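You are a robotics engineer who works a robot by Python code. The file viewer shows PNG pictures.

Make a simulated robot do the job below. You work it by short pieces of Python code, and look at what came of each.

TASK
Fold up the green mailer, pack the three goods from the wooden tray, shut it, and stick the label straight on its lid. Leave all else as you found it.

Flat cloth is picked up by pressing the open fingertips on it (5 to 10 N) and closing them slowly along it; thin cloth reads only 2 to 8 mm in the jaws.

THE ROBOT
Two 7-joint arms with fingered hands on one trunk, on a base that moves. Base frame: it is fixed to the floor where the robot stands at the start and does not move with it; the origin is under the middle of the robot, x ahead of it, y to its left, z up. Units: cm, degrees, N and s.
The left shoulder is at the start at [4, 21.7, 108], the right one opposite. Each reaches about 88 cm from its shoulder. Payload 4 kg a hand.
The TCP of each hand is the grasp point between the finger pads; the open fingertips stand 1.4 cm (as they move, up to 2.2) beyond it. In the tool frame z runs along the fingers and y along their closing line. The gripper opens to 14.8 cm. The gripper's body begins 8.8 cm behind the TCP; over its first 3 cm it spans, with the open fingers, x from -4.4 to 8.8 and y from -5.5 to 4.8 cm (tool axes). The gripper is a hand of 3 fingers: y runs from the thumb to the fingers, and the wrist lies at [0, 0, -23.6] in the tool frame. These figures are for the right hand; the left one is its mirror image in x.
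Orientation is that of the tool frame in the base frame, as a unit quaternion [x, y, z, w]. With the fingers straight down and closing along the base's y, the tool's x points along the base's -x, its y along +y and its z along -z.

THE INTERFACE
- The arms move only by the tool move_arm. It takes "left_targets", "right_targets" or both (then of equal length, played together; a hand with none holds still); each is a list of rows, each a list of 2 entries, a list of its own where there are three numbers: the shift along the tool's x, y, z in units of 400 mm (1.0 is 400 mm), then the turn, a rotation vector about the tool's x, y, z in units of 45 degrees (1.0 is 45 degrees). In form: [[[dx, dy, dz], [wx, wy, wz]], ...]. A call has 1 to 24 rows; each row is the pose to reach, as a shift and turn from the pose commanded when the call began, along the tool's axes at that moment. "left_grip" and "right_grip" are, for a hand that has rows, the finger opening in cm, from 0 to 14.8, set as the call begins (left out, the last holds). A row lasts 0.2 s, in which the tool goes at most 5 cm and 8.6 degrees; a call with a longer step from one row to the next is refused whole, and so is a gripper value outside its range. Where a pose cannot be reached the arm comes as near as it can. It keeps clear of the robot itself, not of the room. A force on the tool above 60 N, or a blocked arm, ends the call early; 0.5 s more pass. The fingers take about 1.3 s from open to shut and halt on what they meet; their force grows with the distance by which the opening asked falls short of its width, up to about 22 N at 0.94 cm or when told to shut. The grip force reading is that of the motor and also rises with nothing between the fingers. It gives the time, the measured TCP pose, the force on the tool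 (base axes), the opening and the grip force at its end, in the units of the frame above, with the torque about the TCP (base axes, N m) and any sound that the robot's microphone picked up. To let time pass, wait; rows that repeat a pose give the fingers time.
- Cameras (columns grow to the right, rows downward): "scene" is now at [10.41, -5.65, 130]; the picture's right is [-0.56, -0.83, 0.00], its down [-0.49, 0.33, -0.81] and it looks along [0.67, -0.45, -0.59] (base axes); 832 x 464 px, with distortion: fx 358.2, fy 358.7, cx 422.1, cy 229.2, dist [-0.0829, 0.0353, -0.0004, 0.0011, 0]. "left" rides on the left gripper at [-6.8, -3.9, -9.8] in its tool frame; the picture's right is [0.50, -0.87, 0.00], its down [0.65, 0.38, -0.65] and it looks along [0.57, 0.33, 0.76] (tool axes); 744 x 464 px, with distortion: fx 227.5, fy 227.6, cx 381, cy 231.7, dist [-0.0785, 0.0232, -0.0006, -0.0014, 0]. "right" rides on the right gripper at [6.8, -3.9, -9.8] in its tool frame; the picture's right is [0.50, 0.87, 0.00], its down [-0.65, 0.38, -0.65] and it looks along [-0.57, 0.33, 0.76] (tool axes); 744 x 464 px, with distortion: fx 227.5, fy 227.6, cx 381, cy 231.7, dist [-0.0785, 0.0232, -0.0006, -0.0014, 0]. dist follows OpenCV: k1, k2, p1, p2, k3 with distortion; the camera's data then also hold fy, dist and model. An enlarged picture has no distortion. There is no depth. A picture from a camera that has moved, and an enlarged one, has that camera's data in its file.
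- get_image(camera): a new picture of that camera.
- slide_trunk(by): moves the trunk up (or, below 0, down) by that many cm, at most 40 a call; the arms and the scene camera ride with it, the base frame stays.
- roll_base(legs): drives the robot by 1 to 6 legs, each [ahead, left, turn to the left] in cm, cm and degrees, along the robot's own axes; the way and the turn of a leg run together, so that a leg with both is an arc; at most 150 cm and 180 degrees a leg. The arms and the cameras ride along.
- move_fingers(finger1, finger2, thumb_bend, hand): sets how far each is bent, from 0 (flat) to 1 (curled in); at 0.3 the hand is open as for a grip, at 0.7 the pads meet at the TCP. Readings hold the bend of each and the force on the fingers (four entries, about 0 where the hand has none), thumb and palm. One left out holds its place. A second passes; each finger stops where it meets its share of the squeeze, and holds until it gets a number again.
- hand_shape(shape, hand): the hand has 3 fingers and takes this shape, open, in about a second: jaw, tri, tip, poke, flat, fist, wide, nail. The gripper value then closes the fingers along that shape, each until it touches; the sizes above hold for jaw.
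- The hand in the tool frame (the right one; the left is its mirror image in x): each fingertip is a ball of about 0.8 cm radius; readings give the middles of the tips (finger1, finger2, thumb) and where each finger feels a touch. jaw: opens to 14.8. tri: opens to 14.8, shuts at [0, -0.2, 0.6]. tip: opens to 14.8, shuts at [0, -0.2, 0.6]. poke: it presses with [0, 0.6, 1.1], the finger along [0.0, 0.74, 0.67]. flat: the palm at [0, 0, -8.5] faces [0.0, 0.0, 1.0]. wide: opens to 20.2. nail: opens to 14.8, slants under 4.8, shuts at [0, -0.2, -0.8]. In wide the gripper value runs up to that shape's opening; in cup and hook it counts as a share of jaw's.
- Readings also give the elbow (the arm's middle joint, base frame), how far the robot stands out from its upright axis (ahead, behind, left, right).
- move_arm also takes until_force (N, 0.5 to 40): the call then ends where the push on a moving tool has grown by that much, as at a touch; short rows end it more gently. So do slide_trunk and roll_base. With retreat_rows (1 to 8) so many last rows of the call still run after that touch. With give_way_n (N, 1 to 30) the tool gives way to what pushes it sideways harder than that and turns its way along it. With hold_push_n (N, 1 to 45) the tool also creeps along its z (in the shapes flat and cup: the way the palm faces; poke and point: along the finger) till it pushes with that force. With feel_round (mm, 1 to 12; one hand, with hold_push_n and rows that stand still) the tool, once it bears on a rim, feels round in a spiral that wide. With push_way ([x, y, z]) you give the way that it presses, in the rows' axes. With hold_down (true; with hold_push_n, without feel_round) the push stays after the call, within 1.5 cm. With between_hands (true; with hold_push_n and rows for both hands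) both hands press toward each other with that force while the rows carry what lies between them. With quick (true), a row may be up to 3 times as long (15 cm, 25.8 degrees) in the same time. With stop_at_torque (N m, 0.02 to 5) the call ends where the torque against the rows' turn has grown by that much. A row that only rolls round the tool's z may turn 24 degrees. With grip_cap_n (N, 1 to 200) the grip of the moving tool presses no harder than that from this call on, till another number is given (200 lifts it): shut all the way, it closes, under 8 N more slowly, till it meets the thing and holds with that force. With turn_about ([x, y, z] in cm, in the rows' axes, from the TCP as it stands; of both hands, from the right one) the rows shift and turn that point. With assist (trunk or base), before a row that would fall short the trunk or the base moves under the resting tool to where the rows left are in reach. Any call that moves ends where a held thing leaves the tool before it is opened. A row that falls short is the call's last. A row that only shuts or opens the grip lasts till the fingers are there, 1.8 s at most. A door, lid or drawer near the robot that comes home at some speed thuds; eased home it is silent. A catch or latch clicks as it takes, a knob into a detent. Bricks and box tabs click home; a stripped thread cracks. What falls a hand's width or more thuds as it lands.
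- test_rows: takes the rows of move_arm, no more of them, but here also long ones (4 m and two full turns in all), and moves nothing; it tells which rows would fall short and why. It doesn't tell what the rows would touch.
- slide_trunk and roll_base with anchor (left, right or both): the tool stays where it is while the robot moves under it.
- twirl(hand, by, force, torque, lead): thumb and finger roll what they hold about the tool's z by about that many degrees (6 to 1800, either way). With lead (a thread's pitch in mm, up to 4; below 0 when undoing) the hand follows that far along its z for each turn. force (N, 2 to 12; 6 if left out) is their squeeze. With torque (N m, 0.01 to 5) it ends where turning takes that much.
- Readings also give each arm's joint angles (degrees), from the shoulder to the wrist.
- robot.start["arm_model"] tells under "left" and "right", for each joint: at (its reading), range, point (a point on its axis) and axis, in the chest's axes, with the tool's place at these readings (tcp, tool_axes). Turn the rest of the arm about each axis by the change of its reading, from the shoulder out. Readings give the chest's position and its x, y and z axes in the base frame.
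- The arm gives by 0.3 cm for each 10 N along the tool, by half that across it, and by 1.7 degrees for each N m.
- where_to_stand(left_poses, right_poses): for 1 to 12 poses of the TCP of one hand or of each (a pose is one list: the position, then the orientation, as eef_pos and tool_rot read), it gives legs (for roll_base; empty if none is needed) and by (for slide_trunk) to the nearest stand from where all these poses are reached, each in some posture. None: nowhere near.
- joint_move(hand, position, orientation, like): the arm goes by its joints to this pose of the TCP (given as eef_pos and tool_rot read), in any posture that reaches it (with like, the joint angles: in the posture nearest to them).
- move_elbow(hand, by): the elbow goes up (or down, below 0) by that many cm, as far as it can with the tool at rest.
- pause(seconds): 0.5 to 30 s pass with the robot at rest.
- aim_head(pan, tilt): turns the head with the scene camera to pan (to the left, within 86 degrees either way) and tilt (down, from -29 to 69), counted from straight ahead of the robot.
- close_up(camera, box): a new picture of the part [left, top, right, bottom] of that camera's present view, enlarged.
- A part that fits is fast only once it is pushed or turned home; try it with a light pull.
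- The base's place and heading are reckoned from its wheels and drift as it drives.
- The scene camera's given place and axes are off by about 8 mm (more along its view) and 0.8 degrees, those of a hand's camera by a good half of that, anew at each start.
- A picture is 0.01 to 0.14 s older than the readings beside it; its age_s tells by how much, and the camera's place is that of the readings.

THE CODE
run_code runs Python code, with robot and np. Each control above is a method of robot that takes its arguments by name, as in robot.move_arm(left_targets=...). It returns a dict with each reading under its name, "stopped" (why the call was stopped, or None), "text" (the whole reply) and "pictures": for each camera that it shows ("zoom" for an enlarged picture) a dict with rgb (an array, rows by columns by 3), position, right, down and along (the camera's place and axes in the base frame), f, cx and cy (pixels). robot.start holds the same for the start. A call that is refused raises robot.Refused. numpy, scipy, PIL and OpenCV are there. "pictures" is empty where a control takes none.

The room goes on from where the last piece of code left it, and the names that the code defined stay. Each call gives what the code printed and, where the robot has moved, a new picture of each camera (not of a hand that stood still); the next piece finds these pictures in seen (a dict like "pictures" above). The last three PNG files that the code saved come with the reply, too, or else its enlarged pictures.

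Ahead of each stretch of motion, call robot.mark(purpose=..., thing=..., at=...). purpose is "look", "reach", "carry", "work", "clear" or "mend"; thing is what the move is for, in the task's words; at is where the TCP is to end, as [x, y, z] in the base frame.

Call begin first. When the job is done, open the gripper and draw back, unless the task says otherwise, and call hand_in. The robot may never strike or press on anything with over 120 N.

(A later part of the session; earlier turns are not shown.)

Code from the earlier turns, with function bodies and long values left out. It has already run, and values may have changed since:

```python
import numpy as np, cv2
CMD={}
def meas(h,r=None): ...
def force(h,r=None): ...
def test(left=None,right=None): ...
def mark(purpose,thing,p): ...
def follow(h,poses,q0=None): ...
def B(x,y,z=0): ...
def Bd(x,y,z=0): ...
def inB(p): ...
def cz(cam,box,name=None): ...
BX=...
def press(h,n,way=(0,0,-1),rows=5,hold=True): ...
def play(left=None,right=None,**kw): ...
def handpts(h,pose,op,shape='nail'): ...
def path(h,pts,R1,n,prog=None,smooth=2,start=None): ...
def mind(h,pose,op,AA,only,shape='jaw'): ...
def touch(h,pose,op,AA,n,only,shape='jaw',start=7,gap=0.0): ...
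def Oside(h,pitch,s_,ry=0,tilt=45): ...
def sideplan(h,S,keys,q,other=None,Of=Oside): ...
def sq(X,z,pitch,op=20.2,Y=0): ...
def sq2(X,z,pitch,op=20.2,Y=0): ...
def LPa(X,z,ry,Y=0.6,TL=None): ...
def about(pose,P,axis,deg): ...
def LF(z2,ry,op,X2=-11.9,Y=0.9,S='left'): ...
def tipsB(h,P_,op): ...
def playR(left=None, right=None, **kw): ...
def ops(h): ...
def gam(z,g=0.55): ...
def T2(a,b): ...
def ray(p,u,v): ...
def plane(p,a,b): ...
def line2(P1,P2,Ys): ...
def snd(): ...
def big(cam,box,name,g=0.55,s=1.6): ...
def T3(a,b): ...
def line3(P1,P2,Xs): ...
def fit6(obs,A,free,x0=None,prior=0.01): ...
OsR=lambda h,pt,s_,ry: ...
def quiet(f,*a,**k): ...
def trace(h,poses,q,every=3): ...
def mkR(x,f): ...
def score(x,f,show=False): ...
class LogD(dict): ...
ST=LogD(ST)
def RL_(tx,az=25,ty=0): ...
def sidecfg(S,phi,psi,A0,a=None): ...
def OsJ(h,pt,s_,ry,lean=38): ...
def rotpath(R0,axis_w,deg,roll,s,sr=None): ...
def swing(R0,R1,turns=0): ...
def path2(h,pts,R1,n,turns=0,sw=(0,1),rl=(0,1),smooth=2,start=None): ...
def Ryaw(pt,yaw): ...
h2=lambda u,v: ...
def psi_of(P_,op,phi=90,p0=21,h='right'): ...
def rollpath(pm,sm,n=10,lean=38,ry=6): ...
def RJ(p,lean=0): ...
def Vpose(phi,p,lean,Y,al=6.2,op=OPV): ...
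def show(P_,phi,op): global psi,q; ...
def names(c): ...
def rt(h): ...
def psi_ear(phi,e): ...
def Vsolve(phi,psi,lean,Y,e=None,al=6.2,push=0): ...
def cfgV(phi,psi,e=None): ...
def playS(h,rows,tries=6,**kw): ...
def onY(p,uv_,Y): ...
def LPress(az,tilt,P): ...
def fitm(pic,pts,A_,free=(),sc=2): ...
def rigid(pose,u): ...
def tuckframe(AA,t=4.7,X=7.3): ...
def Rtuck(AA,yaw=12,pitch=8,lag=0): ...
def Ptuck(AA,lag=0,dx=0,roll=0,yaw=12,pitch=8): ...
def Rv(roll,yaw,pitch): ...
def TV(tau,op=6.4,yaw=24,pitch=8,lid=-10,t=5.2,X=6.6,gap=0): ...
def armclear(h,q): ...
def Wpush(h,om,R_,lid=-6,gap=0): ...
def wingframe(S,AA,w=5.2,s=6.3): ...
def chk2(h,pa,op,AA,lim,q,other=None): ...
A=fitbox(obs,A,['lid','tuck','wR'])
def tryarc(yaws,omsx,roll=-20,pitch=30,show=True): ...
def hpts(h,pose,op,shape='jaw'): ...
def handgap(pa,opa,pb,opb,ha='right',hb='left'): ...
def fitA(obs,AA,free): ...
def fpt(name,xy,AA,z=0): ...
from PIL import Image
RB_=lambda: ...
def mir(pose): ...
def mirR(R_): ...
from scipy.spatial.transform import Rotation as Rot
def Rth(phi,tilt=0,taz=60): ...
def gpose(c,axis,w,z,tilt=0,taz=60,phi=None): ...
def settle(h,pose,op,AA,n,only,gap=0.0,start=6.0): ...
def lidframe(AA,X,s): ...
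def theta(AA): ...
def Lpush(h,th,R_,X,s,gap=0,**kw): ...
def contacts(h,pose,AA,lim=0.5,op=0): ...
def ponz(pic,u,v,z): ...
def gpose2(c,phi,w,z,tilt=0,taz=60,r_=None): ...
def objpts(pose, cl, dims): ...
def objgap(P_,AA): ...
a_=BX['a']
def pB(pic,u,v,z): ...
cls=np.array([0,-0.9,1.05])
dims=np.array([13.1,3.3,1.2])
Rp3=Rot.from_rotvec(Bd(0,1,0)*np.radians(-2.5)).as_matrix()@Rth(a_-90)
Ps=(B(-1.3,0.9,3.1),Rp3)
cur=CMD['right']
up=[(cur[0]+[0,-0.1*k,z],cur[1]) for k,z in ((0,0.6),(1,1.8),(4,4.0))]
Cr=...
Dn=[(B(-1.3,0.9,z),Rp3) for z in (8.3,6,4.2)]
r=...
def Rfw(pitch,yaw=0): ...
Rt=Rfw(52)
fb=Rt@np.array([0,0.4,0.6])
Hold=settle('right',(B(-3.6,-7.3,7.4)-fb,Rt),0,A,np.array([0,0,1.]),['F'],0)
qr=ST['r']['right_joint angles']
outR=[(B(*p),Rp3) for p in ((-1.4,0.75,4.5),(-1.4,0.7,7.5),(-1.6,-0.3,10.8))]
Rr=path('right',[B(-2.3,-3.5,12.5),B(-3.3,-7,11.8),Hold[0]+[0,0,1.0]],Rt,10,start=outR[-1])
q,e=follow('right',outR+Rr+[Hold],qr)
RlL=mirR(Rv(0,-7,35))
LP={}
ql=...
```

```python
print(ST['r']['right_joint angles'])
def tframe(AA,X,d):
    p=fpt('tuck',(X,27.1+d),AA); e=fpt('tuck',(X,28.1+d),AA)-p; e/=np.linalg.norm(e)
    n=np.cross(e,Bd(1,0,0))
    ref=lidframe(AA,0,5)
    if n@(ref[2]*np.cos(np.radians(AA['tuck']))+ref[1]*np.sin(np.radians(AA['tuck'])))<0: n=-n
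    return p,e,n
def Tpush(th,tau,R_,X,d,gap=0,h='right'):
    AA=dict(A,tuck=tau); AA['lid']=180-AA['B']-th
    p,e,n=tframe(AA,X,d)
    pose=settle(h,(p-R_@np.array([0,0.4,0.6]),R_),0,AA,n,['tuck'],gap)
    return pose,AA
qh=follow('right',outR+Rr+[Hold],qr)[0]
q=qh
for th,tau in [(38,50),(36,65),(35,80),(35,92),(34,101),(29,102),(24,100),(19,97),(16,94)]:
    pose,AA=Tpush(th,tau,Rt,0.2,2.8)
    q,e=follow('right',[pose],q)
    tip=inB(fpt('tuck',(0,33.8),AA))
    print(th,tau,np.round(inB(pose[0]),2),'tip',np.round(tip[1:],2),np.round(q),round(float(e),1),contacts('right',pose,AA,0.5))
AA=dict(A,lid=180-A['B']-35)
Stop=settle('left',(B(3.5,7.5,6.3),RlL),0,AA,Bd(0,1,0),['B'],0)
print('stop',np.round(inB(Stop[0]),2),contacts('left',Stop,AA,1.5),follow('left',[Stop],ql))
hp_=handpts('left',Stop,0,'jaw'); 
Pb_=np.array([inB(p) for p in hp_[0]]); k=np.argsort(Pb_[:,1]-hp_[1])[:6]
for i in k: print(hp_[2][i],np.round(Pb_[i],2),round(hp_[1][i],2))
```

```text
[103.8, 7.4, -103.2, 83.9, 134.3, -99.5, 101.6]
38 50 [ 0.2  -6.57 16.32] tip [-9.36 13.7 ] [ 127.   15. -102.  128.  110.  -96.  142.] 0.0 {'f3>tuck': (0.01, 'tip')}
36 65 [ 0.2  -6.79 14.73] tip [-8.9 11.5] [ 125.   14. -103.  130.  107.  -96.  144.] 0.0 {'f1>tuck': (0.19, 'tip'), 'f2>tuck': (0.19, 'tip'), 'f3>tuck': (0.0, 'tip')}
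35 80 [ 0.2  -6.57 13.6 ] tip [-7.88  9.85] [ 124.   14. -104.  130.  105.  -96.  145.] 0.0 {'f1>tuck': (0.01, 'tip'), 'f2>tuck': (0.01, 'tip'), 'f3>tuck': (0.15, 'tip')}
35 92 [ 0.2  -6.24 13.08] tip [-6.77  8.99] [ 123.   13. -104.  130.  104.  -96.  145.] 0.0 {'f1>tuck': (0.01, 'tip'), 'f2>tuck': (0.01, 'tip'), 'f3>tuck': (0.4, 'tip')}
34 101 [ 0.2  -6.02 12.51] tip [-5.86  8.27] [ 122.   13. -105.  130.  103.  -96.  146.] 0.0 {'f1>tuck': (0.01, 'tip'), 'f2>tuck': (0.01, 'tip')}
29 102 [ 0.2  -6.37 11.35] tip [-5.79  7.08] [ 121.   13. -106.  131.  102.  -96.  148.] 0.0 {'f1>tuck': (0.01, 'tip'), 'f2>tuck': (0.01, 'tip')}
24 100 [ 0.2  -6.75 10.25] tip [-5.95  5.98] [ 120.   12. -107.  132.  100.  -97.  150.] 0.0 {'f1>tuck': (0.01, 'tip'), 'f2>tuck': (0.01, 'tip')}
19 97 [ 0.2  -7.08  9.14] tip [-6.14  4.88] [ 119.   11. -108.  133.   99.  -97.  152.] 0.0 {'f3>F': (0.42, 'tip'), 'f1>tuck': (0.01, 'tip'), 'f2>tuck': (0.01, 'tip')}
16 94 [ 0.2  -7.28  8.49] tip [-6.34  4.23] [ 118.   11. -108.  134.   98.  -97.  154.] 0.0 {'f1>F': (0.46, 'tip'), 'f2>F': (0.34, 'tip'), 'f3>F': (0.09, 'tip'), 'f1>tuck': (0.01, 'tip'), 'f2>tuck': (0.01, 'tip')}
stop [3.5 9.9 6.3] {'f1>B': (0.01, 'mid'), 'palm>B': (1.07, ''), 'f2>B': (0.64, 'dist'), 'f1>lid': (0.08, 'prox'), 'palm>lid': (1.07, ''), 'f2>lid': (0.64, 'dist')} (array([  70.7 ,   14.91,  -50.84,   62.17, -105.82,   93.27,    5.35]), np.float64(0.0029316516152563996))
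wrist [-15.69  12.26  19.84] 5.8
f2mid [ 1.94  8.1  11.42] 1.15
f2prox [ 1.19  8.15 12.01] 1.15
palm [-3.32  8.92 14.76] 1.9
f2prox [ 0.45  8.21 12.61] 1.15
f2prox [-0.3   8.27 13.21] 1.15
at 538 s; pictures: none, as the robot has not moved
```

```python
mark('clear','bundle of strips',outR[-1][0])
c_=CMD['right']
play(right=[c_,c_],right_grip=5.5)
r=ST['r']; print(r['stopped'],r['right_opening'],r['right_bend'],r['right_finger forces'],force('right'))
play(right=outR)
Lpre,_=Lpush('left',111.3,RlL,-2.0,9.3,gap=0.8); pw=inB(Lpre[0]); print(np.round(pw,1))
Lr=path('left',[B(-14.5,7,16.5),B(-15.2,14.0,16.8),B(-10,pw[1]+0.6,pw[2]+1),B(*pw)],RlL,14)
Rr=path('right',[B(-2.3,-3.5,12.5),B(-3.3,-7,11.8),Hold[0]+[0,0,1.2]],Rt,14)
for a,b in zip(Lr,Rr):
    c1,c2=contacts('left',a,A,1.3),contacts('right',b,A,1.3,3)
    if c1 or c2: print(np.round(inB(a[0]),1),c1,np.round(inB(b[0]),1),c2)
print(test(left=Lr,right=Rr).split('\n')[0])
rb=big('right',[0,0,744,464],'r.png',0.7,2)
```

```text
>> 539.4 ['stops so far: 1']
None 5.47 [0.56, 0.55, 0.55] [0.0, 0.0, 0.0, 0.0, 0.0, 0.1] [0.21 0.08 0.2 ]
   >> 540.6 ['stops so far: 1']
[-2.5 16.  14.2]
[-6.6 16.4 14.8] {'f2>lid': (1.26, 'mid'), 'f2>tuck': (1.26, 'mid')} [-3.4 -7.3 11.1] {}
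[-4.9 16.2 14.5] {'f2>lid': (1.06, 'mid'), 'f2>tuck': (1.06, 'mid')} [-3.5 -7.6 10.5] {}
[-3.6 16.1 14.4] {'f2>lid': (0.91, 'mid'), 'f2>tuck': (0.91, 'mid')} [-3.5 -7.8 10. ] {}
[-2.5 16.  14.2] {'f2>lid': (0.81, 'mid'), 'f2>tuck': (0.81, 'mid')} [-3.6 -8.   9.5] {}
every row is in reach
at 541 s; pictures: scene, right, r.png
```

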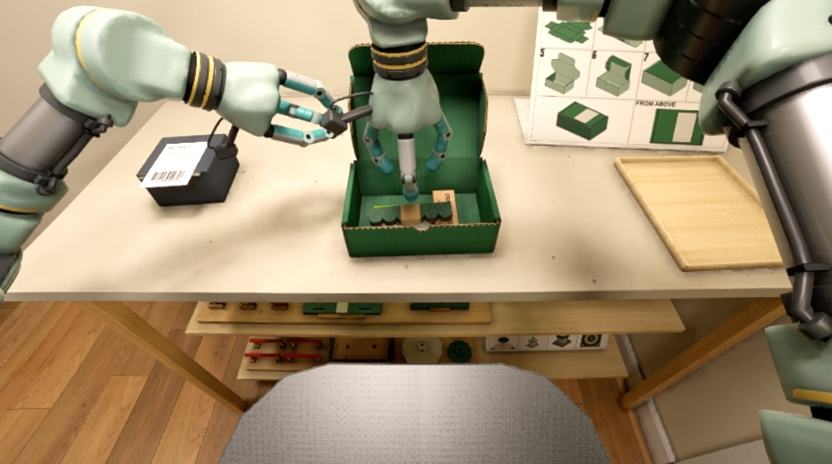

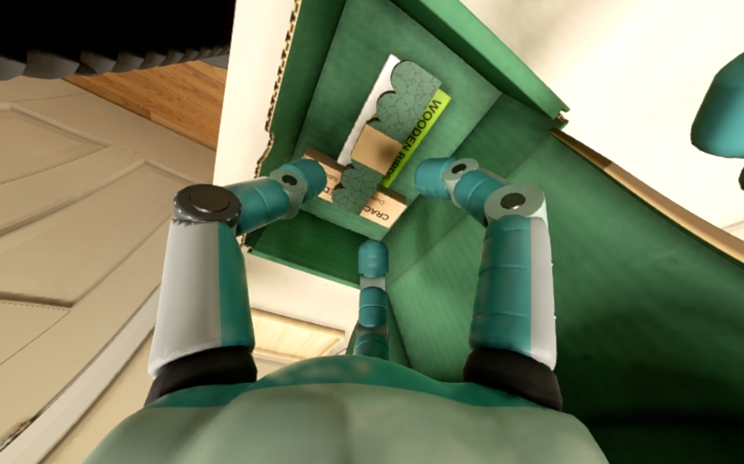

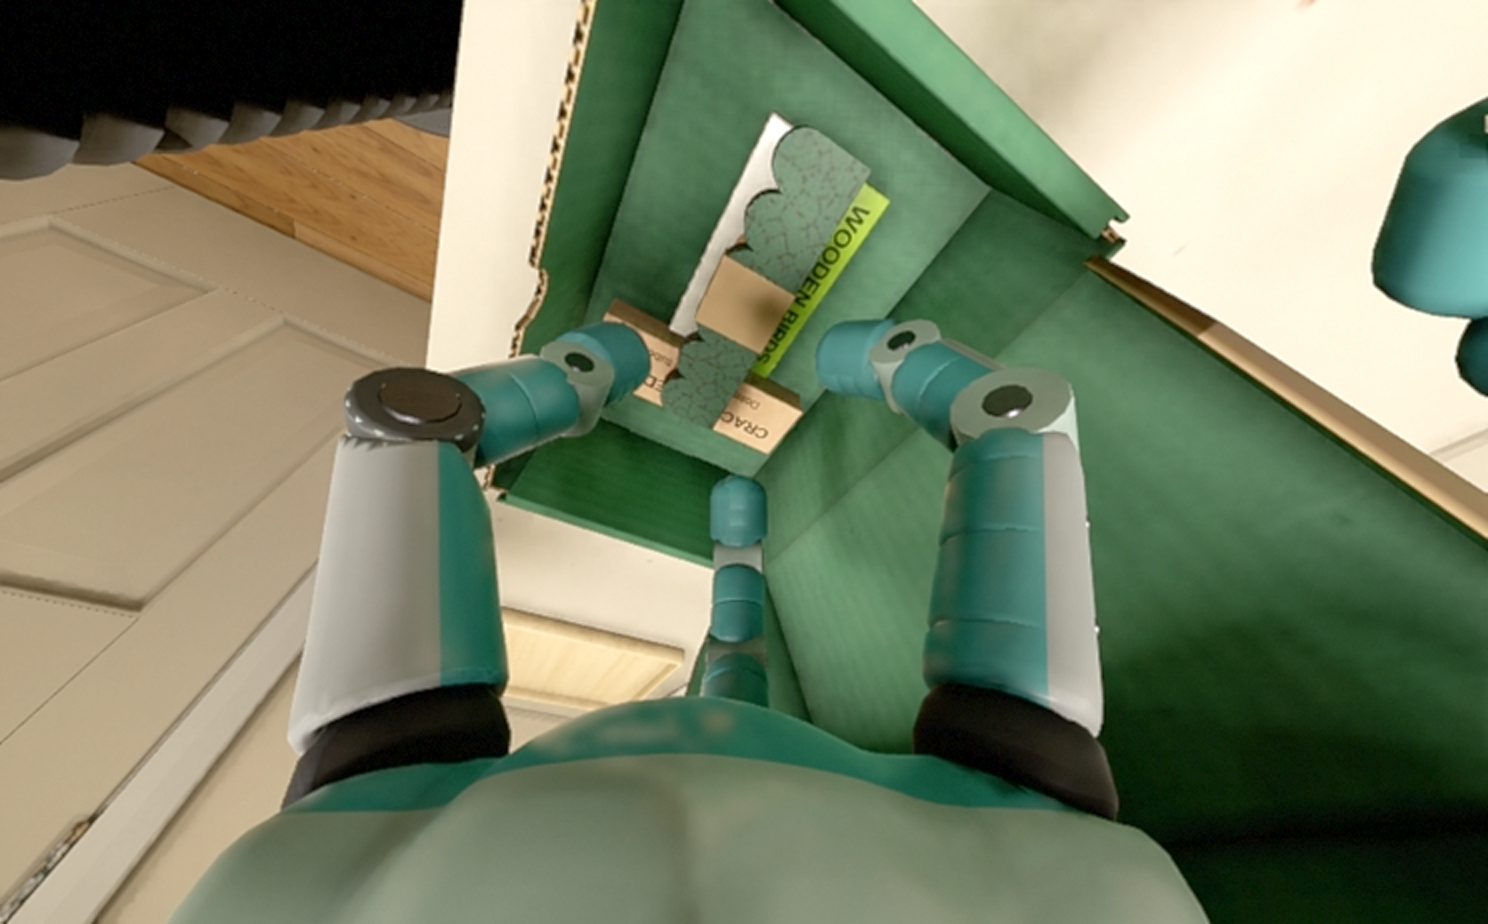

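```python
mark('reach','lid and front wall of the green mailer',Hold[0])
play(left=Lr,right=Rr,right_grip=0,grip_cap_n=200)
r=ST['r']; print(r['stopped'],np.round(inB(meas('left')[0]),2),np.round(inB(meas('right')[0]),2),rt('right'),r['right_joint angles'],force('left'),force('right'))
rb=big('right',[0,0,744,464],'r.png',0.7,2)
lb=big('left',[0,0,744,464],'l.png',0.7,2)
```

```text
>> 544.0 ['stops so far: 1']
None [-2.5  16.33 14.47] [-3.64 -8.14  9.59] [[-4.23, -7.48, 9.33], [-3.16, -7.52, 9.34], [-3.63, -8.07, 8.88]] [123.9, 2.9, -108.2, 129.4, 101.4, -92.6, 154.6] [-0.47  0.35 -0.3 ] [ 0.19 -0.12 -0.4 ]
at 544 s; pictures: scene, right, left, r.png, l.png
```

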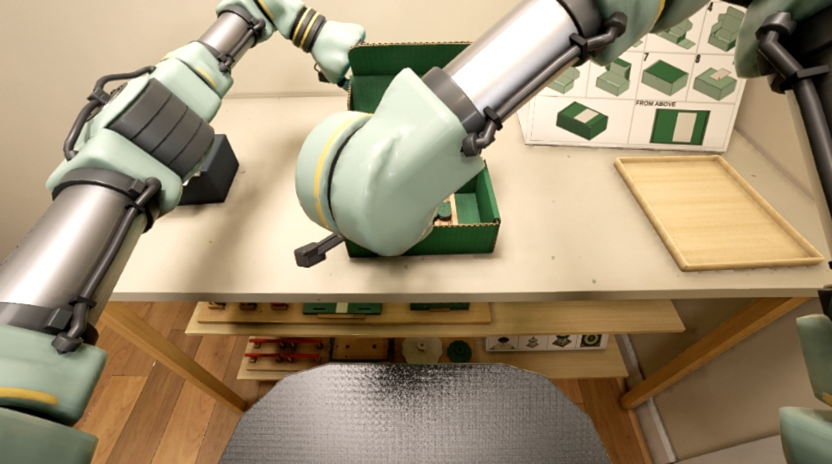

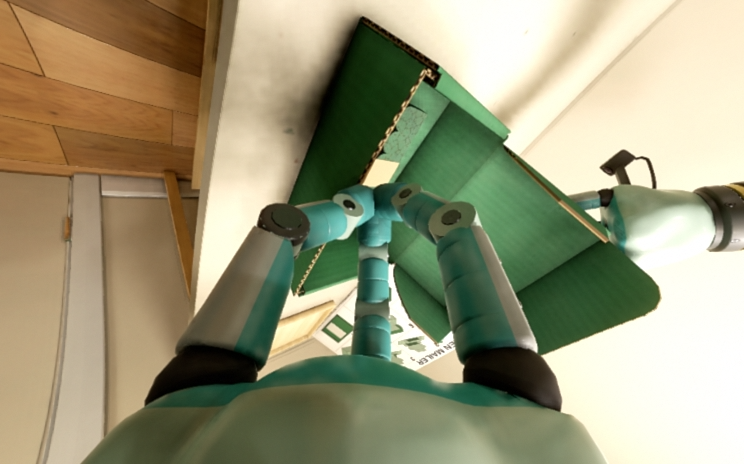

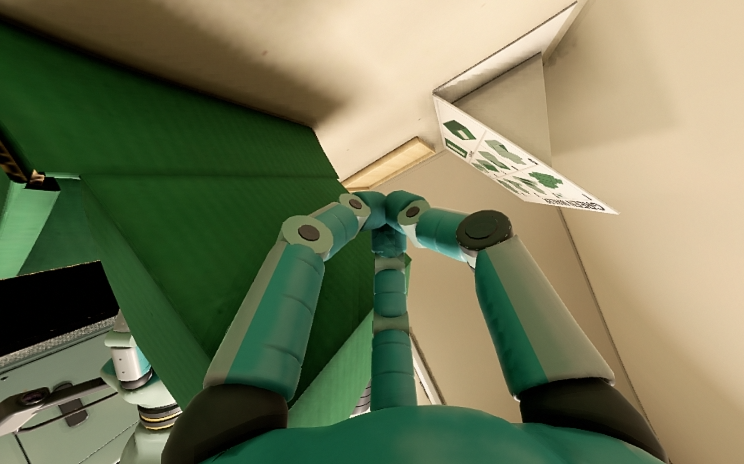

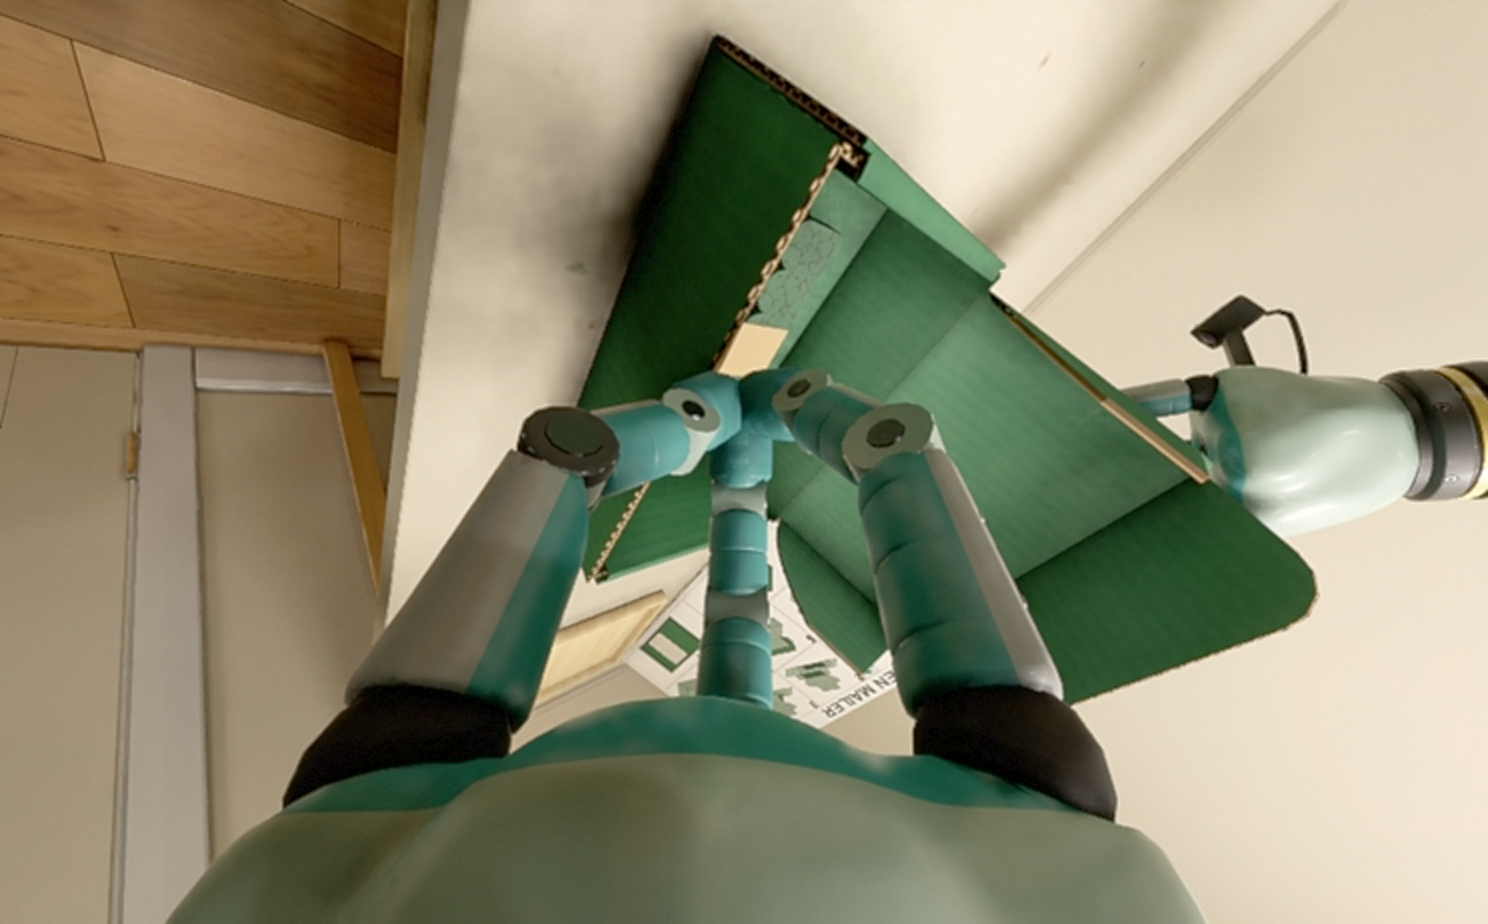

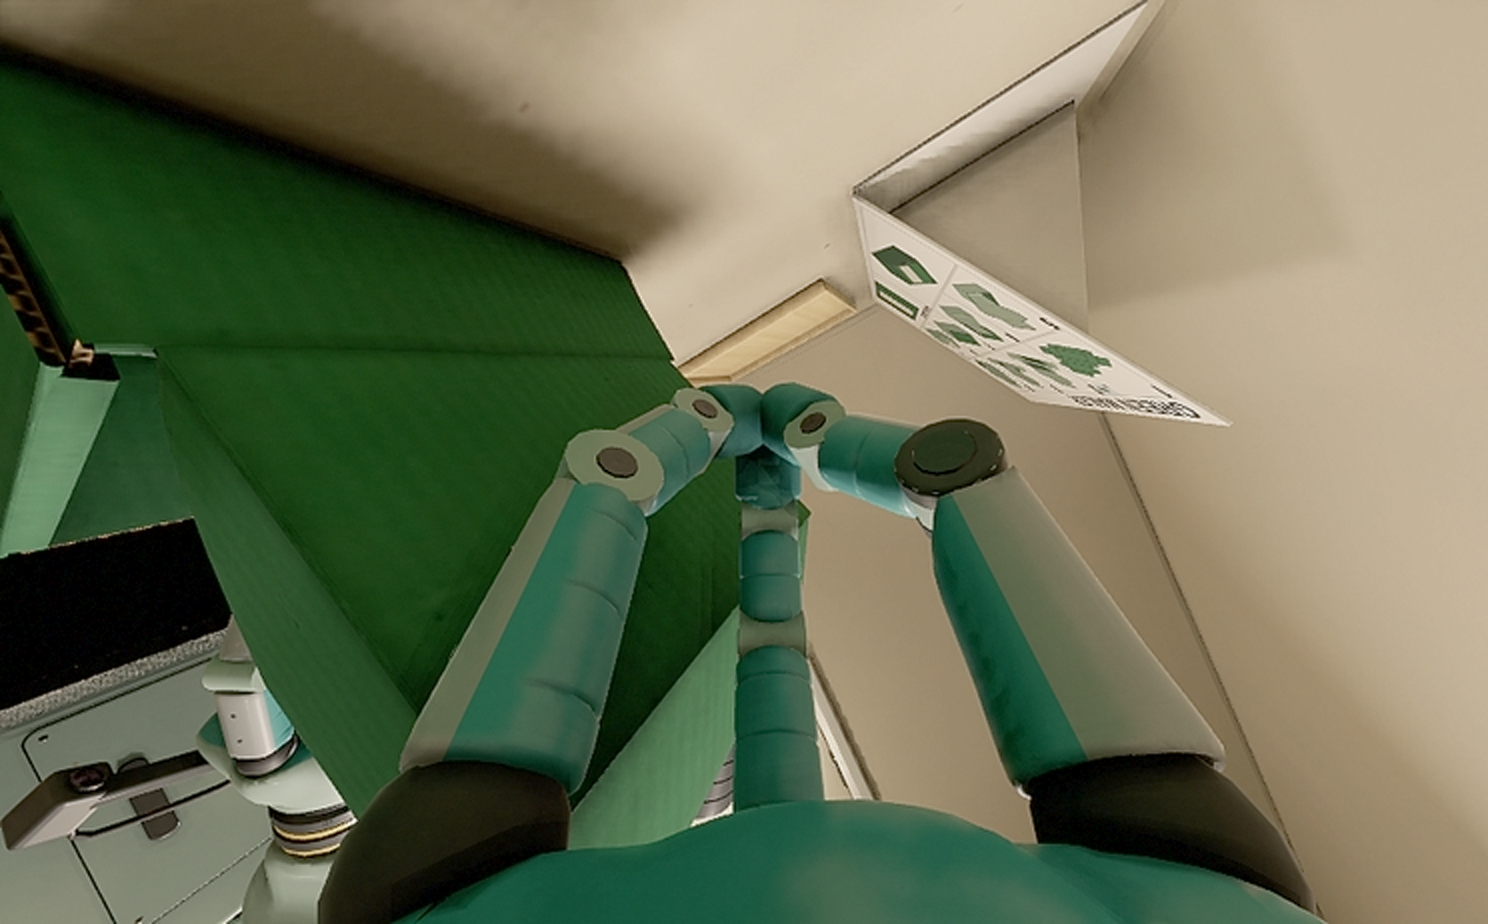

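```python
for z in (7.0,7.3,7.6):
    print(z,[pB(rb,u,v,z).tolist() for u,v in [(840,146),(775,260),(718,363),(643,487),(592,579)]])
print('foot',[pB(rb,u,v,-0.3).tolist() for u,v in [(716,37),(582,400)]])
```

```text
7.0 [[-10.58, -7.57, 7.0], [-7.65, -7.53, 7.0], [-4.02, -7.42, 7.0], [2.47, -7.56, 7.0], [10.12, -7.42, 7.0]]
7.3 [[-10.57, -7.9, 7.3], [-7.74, -7.87, 7.3], [-4.24, -7.77, 7.3], [2.02, -7.9, 7.3], [9.39, -7.76, 7.3]]
7.6 [[-10.56, -8.24, 7.6], [-7.84, -8.21, 7.6], [-4.47, -8.11, 7.6], [1.56, -8.24, 7.6], [8.67, -8.11, 7.6]]
foot [[-10.93, -6.84, -0.3], [4.5, -6.74, -0.3]]
at 544 s; pictures: none, as the robot has not moved
```

```python
c_=CMD['right']
mark('work','steady the front wall of the green mailer',c_[0]-[0,0,1.8])
play(right=[(c_[0]+Bd(0,0.12,-z),c_[1]) for z in (0.7,1.3,1.9,2.3)],until_force=2.5)
print(ST['r']['stopped'],rt('right'),force('right'))
press('right',4,rows=3)
print(rt('right'),force('right'))
rb=big('right',[0,0,744,464],'r.png',0.7,2)
```

```text
>> 545.2 ['stops so far: 1']
!! ["stopped in row 3 (right hand): the force on the tool changed by as much as was asked; the commanded pose now lies on the row's line, as far along as the tool got"]
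stopped in row 3 (right hand): the force on the tool changed by as much as was asked; the commanded pose now lies on the row's line, as far along as the tool got [[-4.22, -7.06, 8.44], [-3.05, -6.97, 8.33], [-3.63, -7.75, 7.86]] [ 0.3   0.97 -0.9 ]
   >> 546.0 ['stops so far: 1']
[[-4.12, -7.15, 8.33], [-2.95, -7.07, 8.22], [-3.54, -7.81, 7.93]] [-0.14 -0.39  4.3 ]
at 546 s; pictures: scene, right, r.png
```

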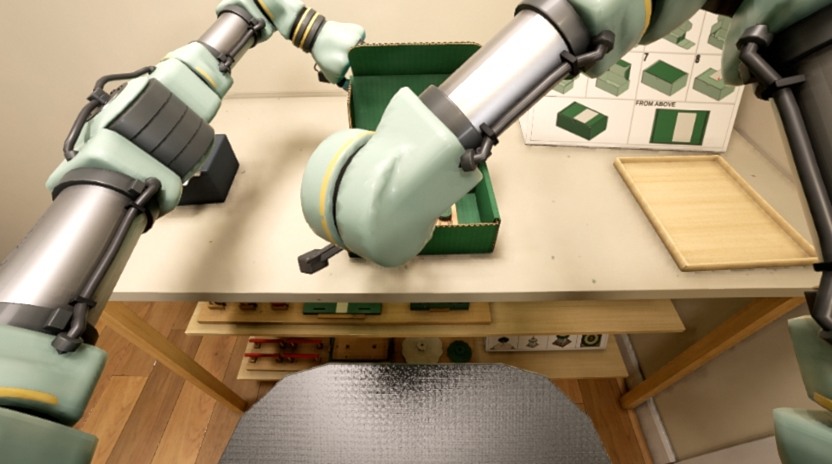

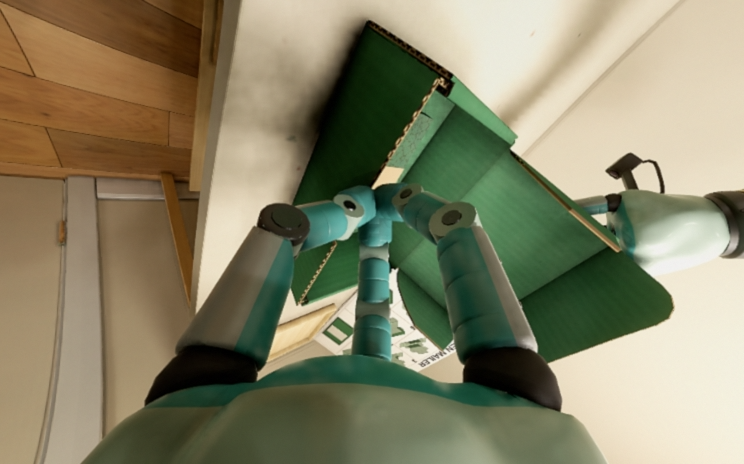

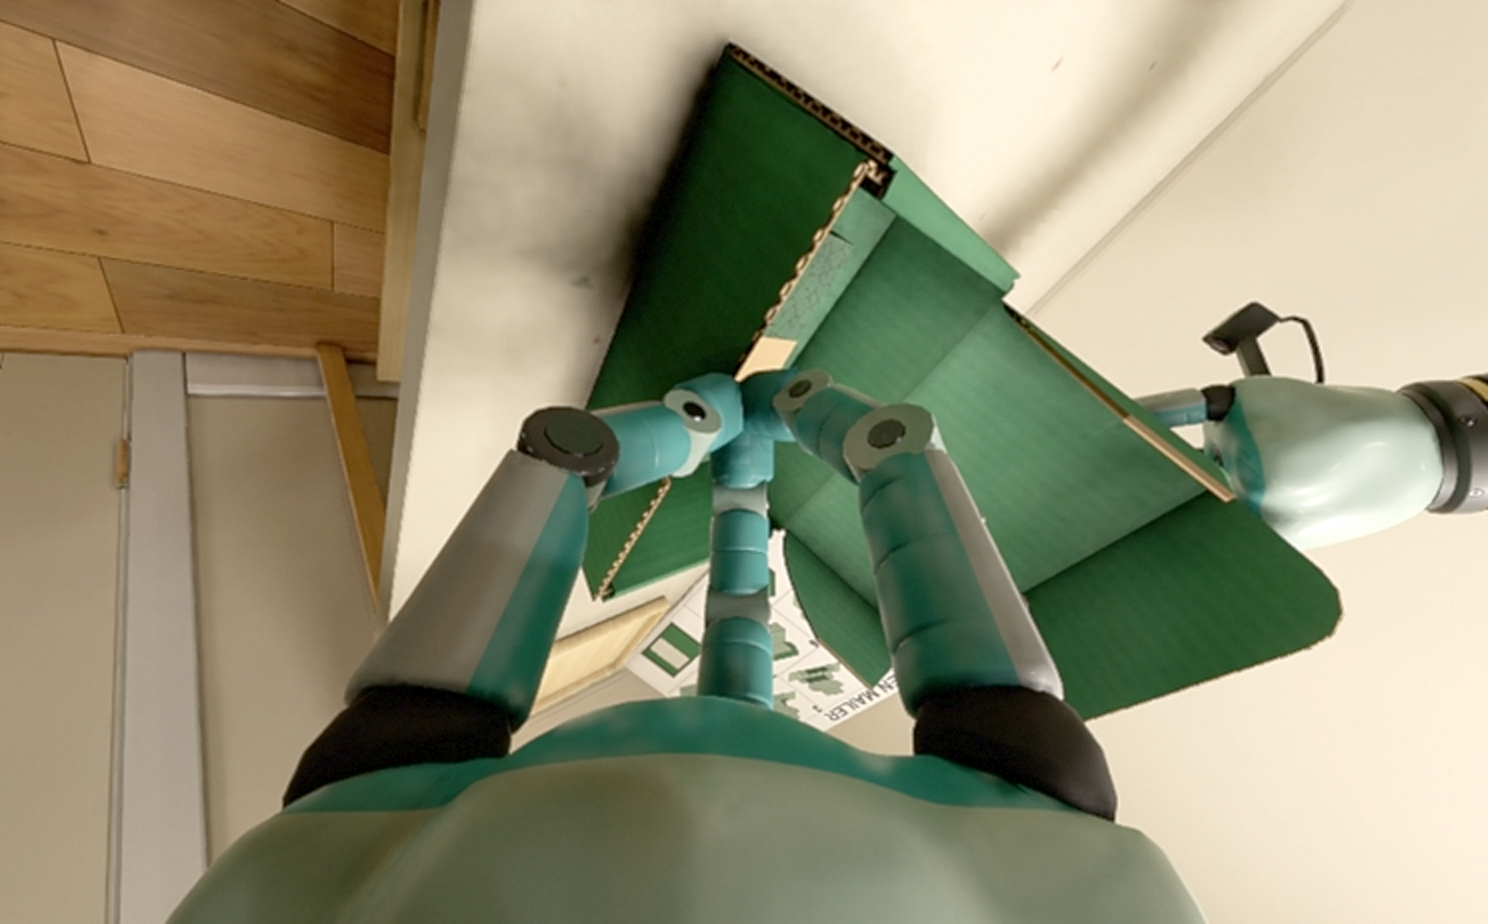

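```python
mark('work','lid of the green mailer',LP[50][0])
playS('left',[LP[t] for t in (111.3,100,90,80)],until_force=4)
print(ST['r']['stopped'],np.round(inB(meas('left')[0]),2),force('left'),force('right'),rt('right'))
rb=big('right',[0,0,744,464],'r.png',0.6,2)
lb=big('left',[0,0,744,464],'l.png',0.6,2)
```

```text
>> 550.7 ['stops so far: 1']
None [-2.57  8.31 17.47] [ 0.42  1.16 -0.1 ] [ 0.78 -1.19  3.2 ] [[-4.14, -7.16, 8.3], [-2.97, -7.07, 8.2], [-3.56, -7.82, 7.91]]
at 551 s; pictures: scene, left, r.png, l.png
```

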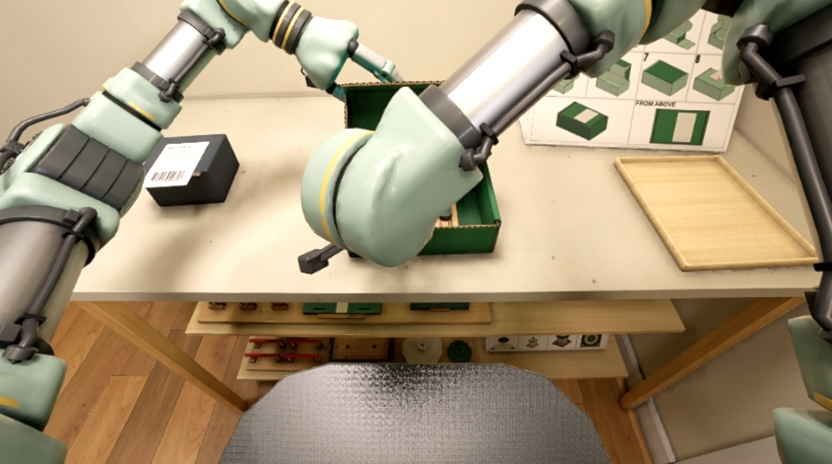

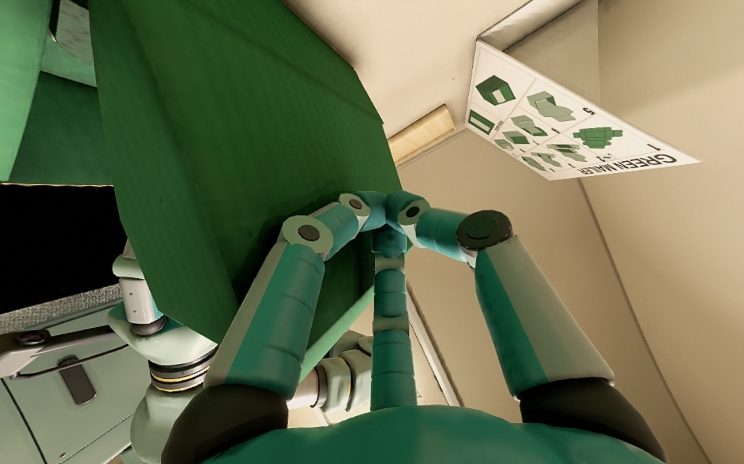

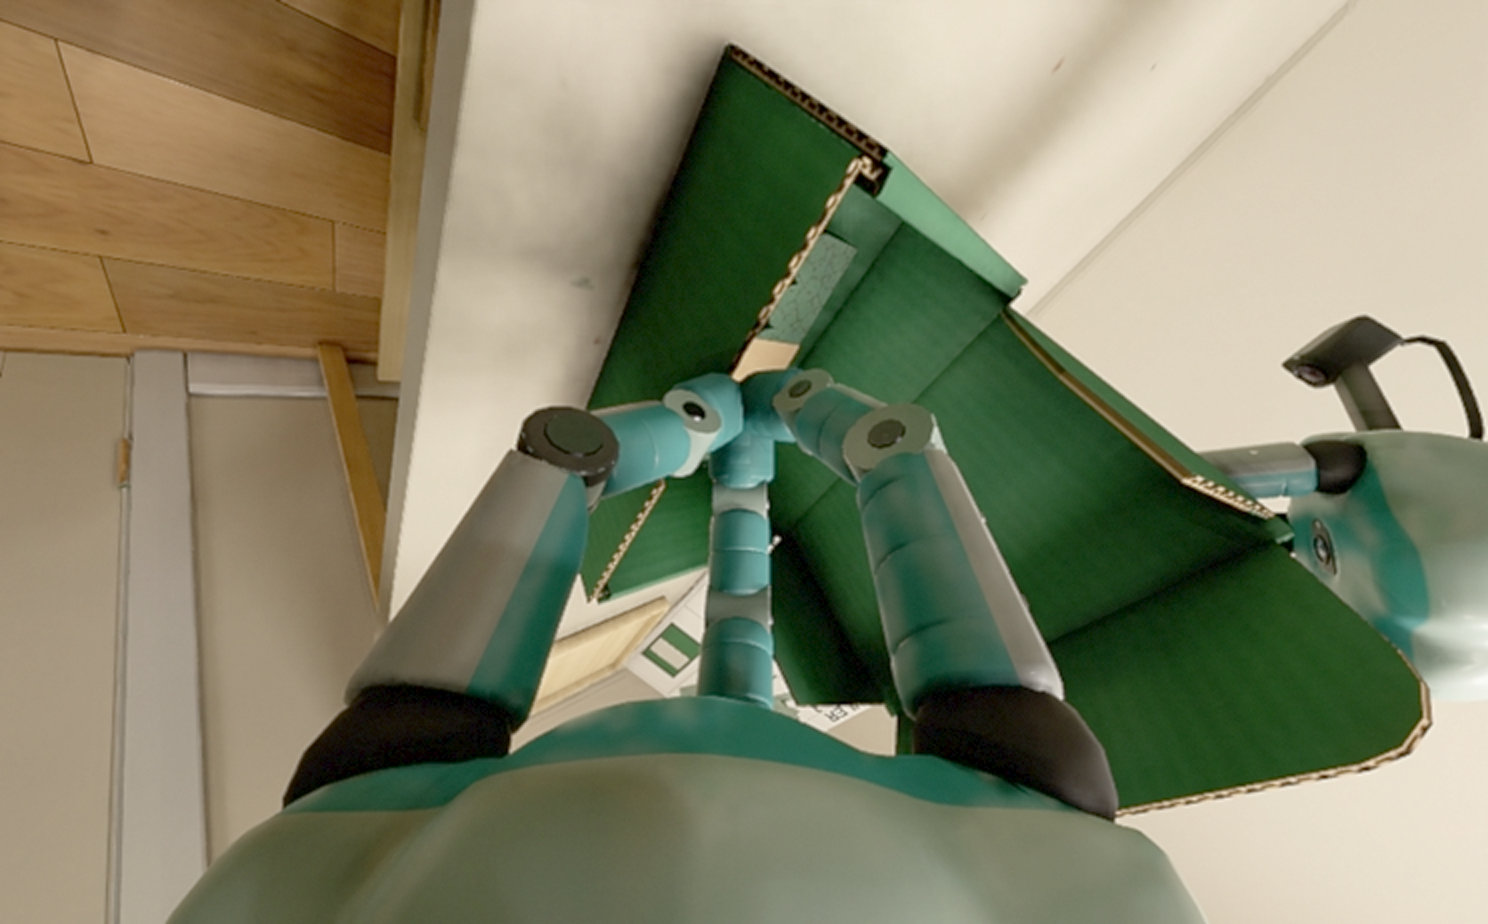

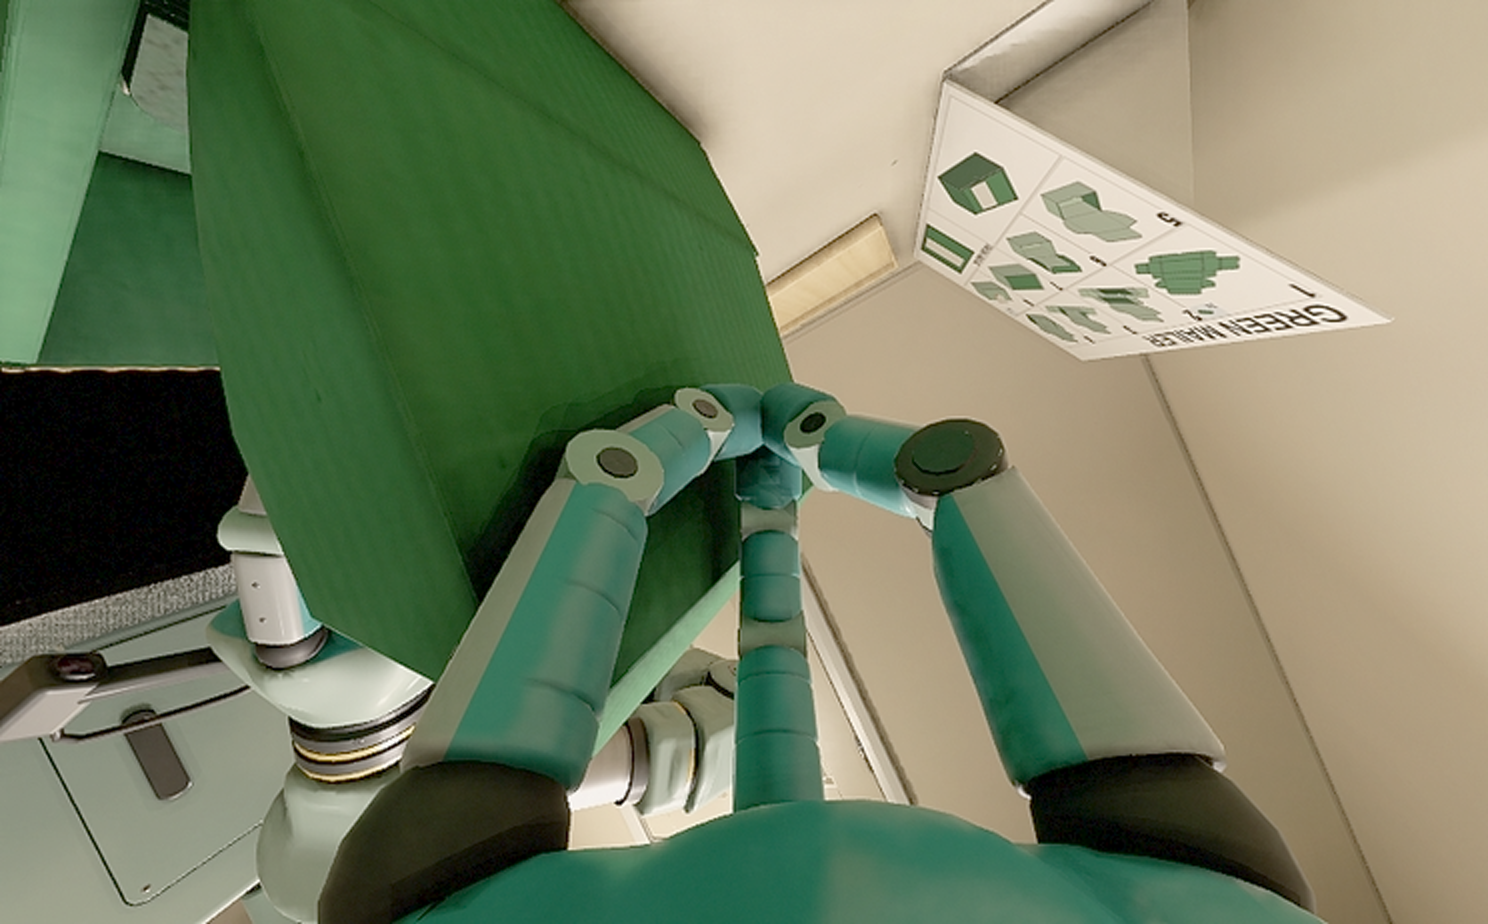

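```python
playS('left',[LP[t] for t in (70,60,55)],until_force=3)
print(ST['r']['stopped'],np.round(inB(meas('left')[0]),2),force('left'),force('right'),rt('right'))
rb=big('right',[0,0,744,464],'r.png',0.6,2)
m1=cz('scene',[430,90,520,260],'m1.png')
```

```text
>> 553.0 ['stops so far: 1']
None [-2.47  4.04 16.77] [-1.42  0.85  0.  ] [ 0.39 -1.05  4.1 ] [[-4.29, -7.14, 8.33], [-3.12, -7.05, 8.23], [-3.71, -7.8, 7.94]]
at 553 s; pictures: scene, left, r.png, m1.png
```

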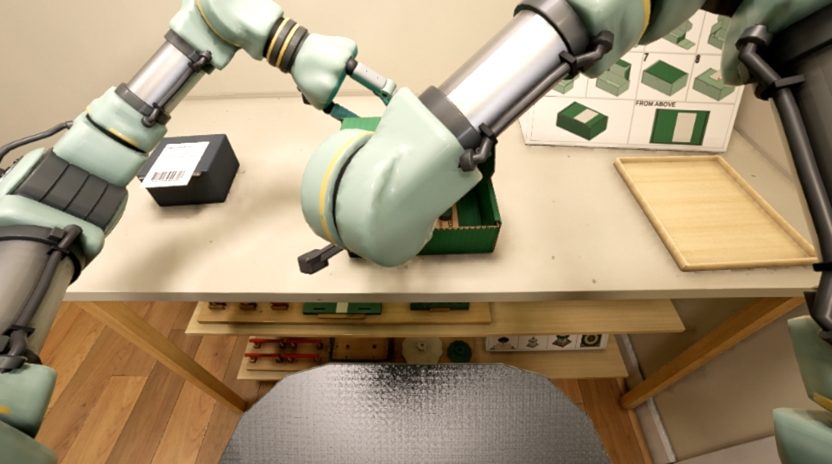

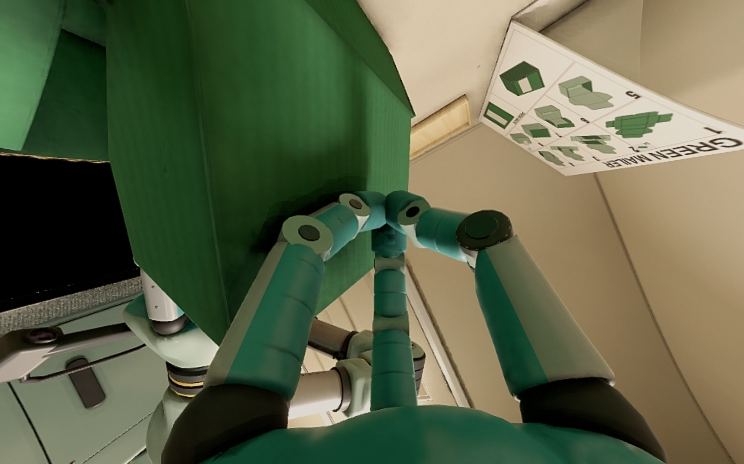

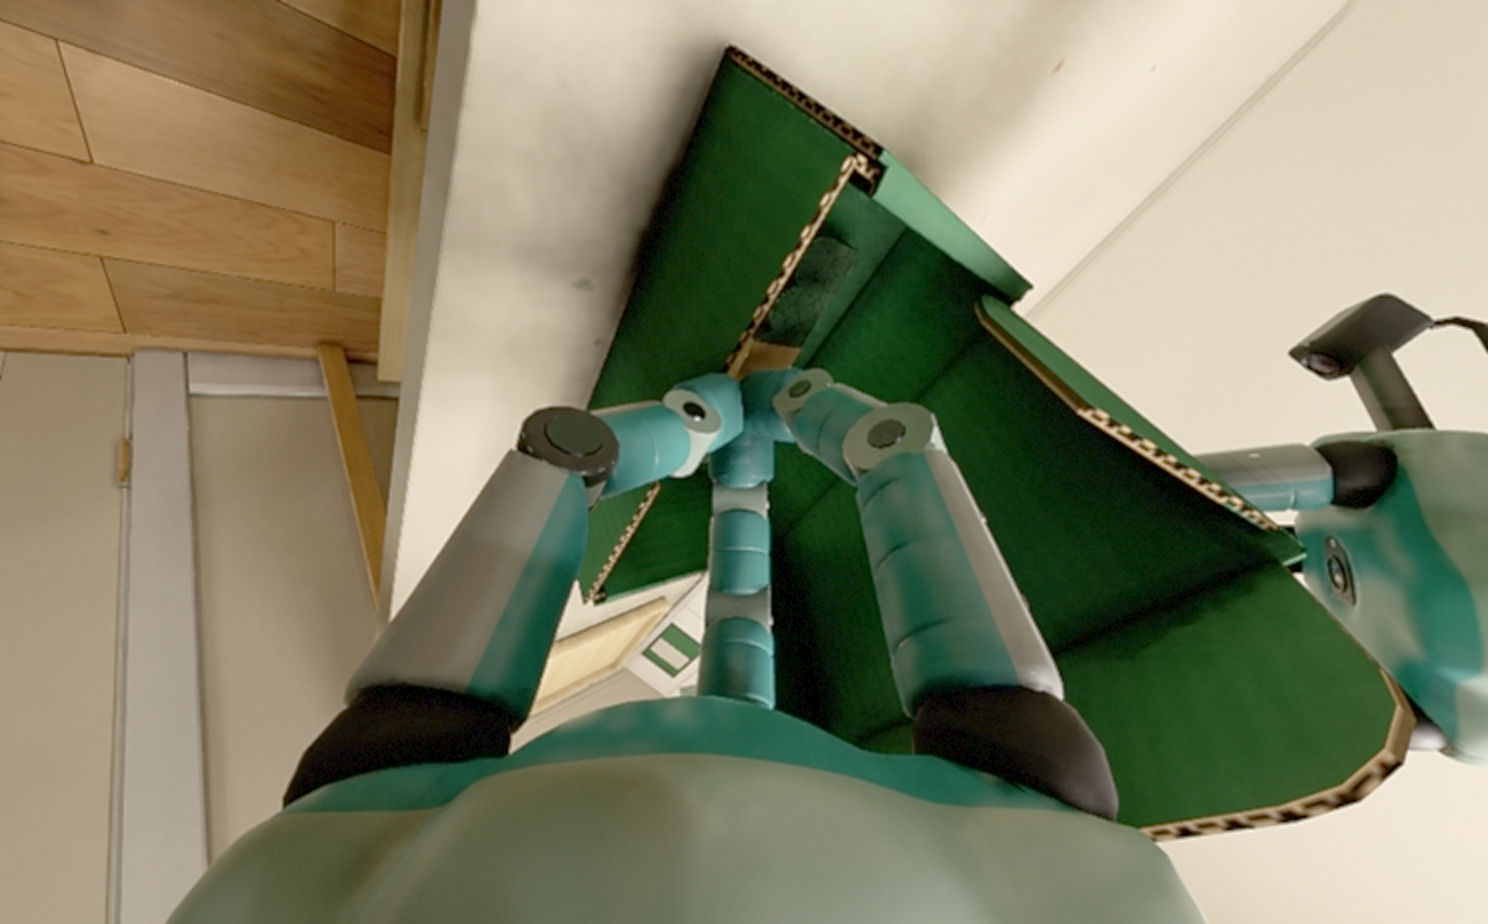

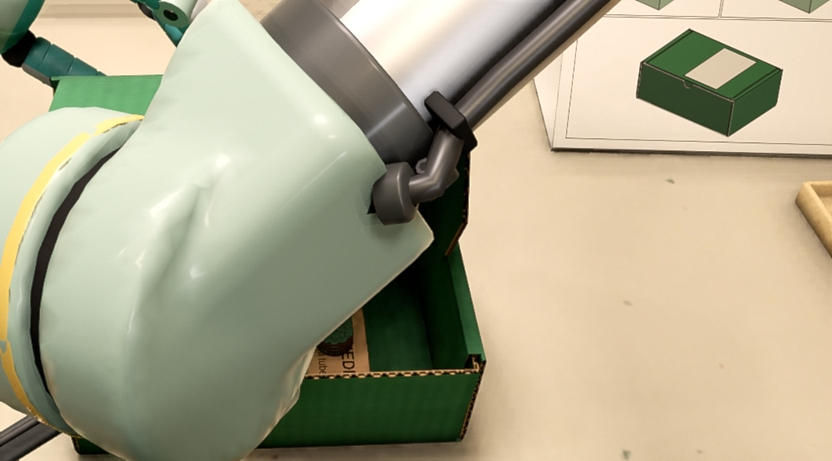

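```python
z1=cz('scene',[470,140,510,215],'z1.png')
im=np.asarray(Image.open('z1.png').convert('RGB'))/255.; Image.fromarray((im**0.55*255).astype('uint8')).save('z1.png')
obs=[(rb,'lid',(-9.72,27.1),h2(1300,560)),(rb,'tuck',(-9.25,31.5),h2(1378,668)),(rb,'tuck',(-8.6,33.1),h2(1410,720)),(rb,'tuck',(-7,33.8),h2(1352,792)),(rb,'wL',(-16.15,24.2),h2(1086,412)),(m1,'lid',(-9.72,27.1),(52,77))]
A6=fitA(obs,dict(A,B=89,lid=36),['B','lid','tuck','wL']); print(theta(A6))
```

```text
{'B': 88.4, 'lid': 25.3, 'tuck': 38.9, 'wL': 91.8} res [-14.3 -13.2  -0.3  -1.5  -2.9  14.9 -13.5   7.9   3.3   4.2   9.5  -8.2]
66.30000000000005
at 553 s; pictures: z1.png
```

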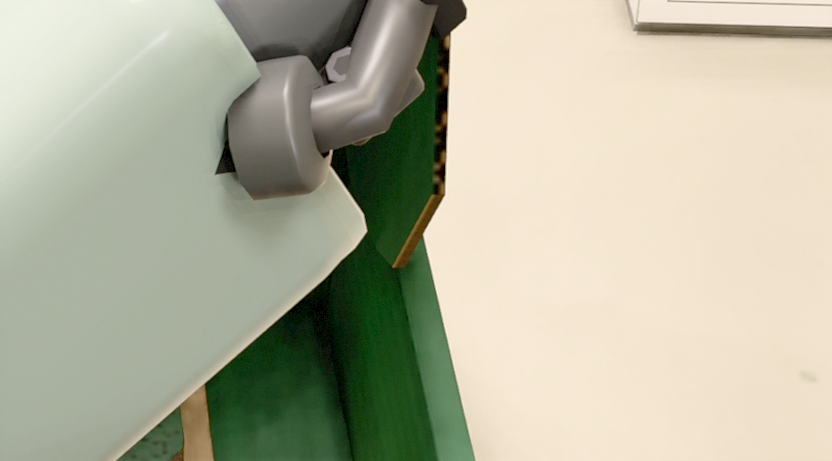

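```python
playS('left',[LP[t] for t in (50,45)],until_force=3)
print(ST['r']['stopped'],np.round(inB(meas('left')[0]),2),force('left'),force('right'),rt('right'))
rb=big('right',[0,0,744,464],'r.png',0.6,2)
lb=big('left',[0,0,744,464],'l.png',0.6,2)
m1=cz('scene',[430,90,520,260],'m1.png')
```

```text
>> 554.1 ['stops so far: 1']
None [-2.44  2.4  16.03] [-0.93  0.7   2.1 ] [ 0.48 -2.16  2.8 ] [[-4.23, -7.27, 8.19], [-3.06, -7.18, 8.09], [-3.7, -8.03, 7.72]]
at 554 s; pictures: scene, left, r.png, l.png, m1.png
```

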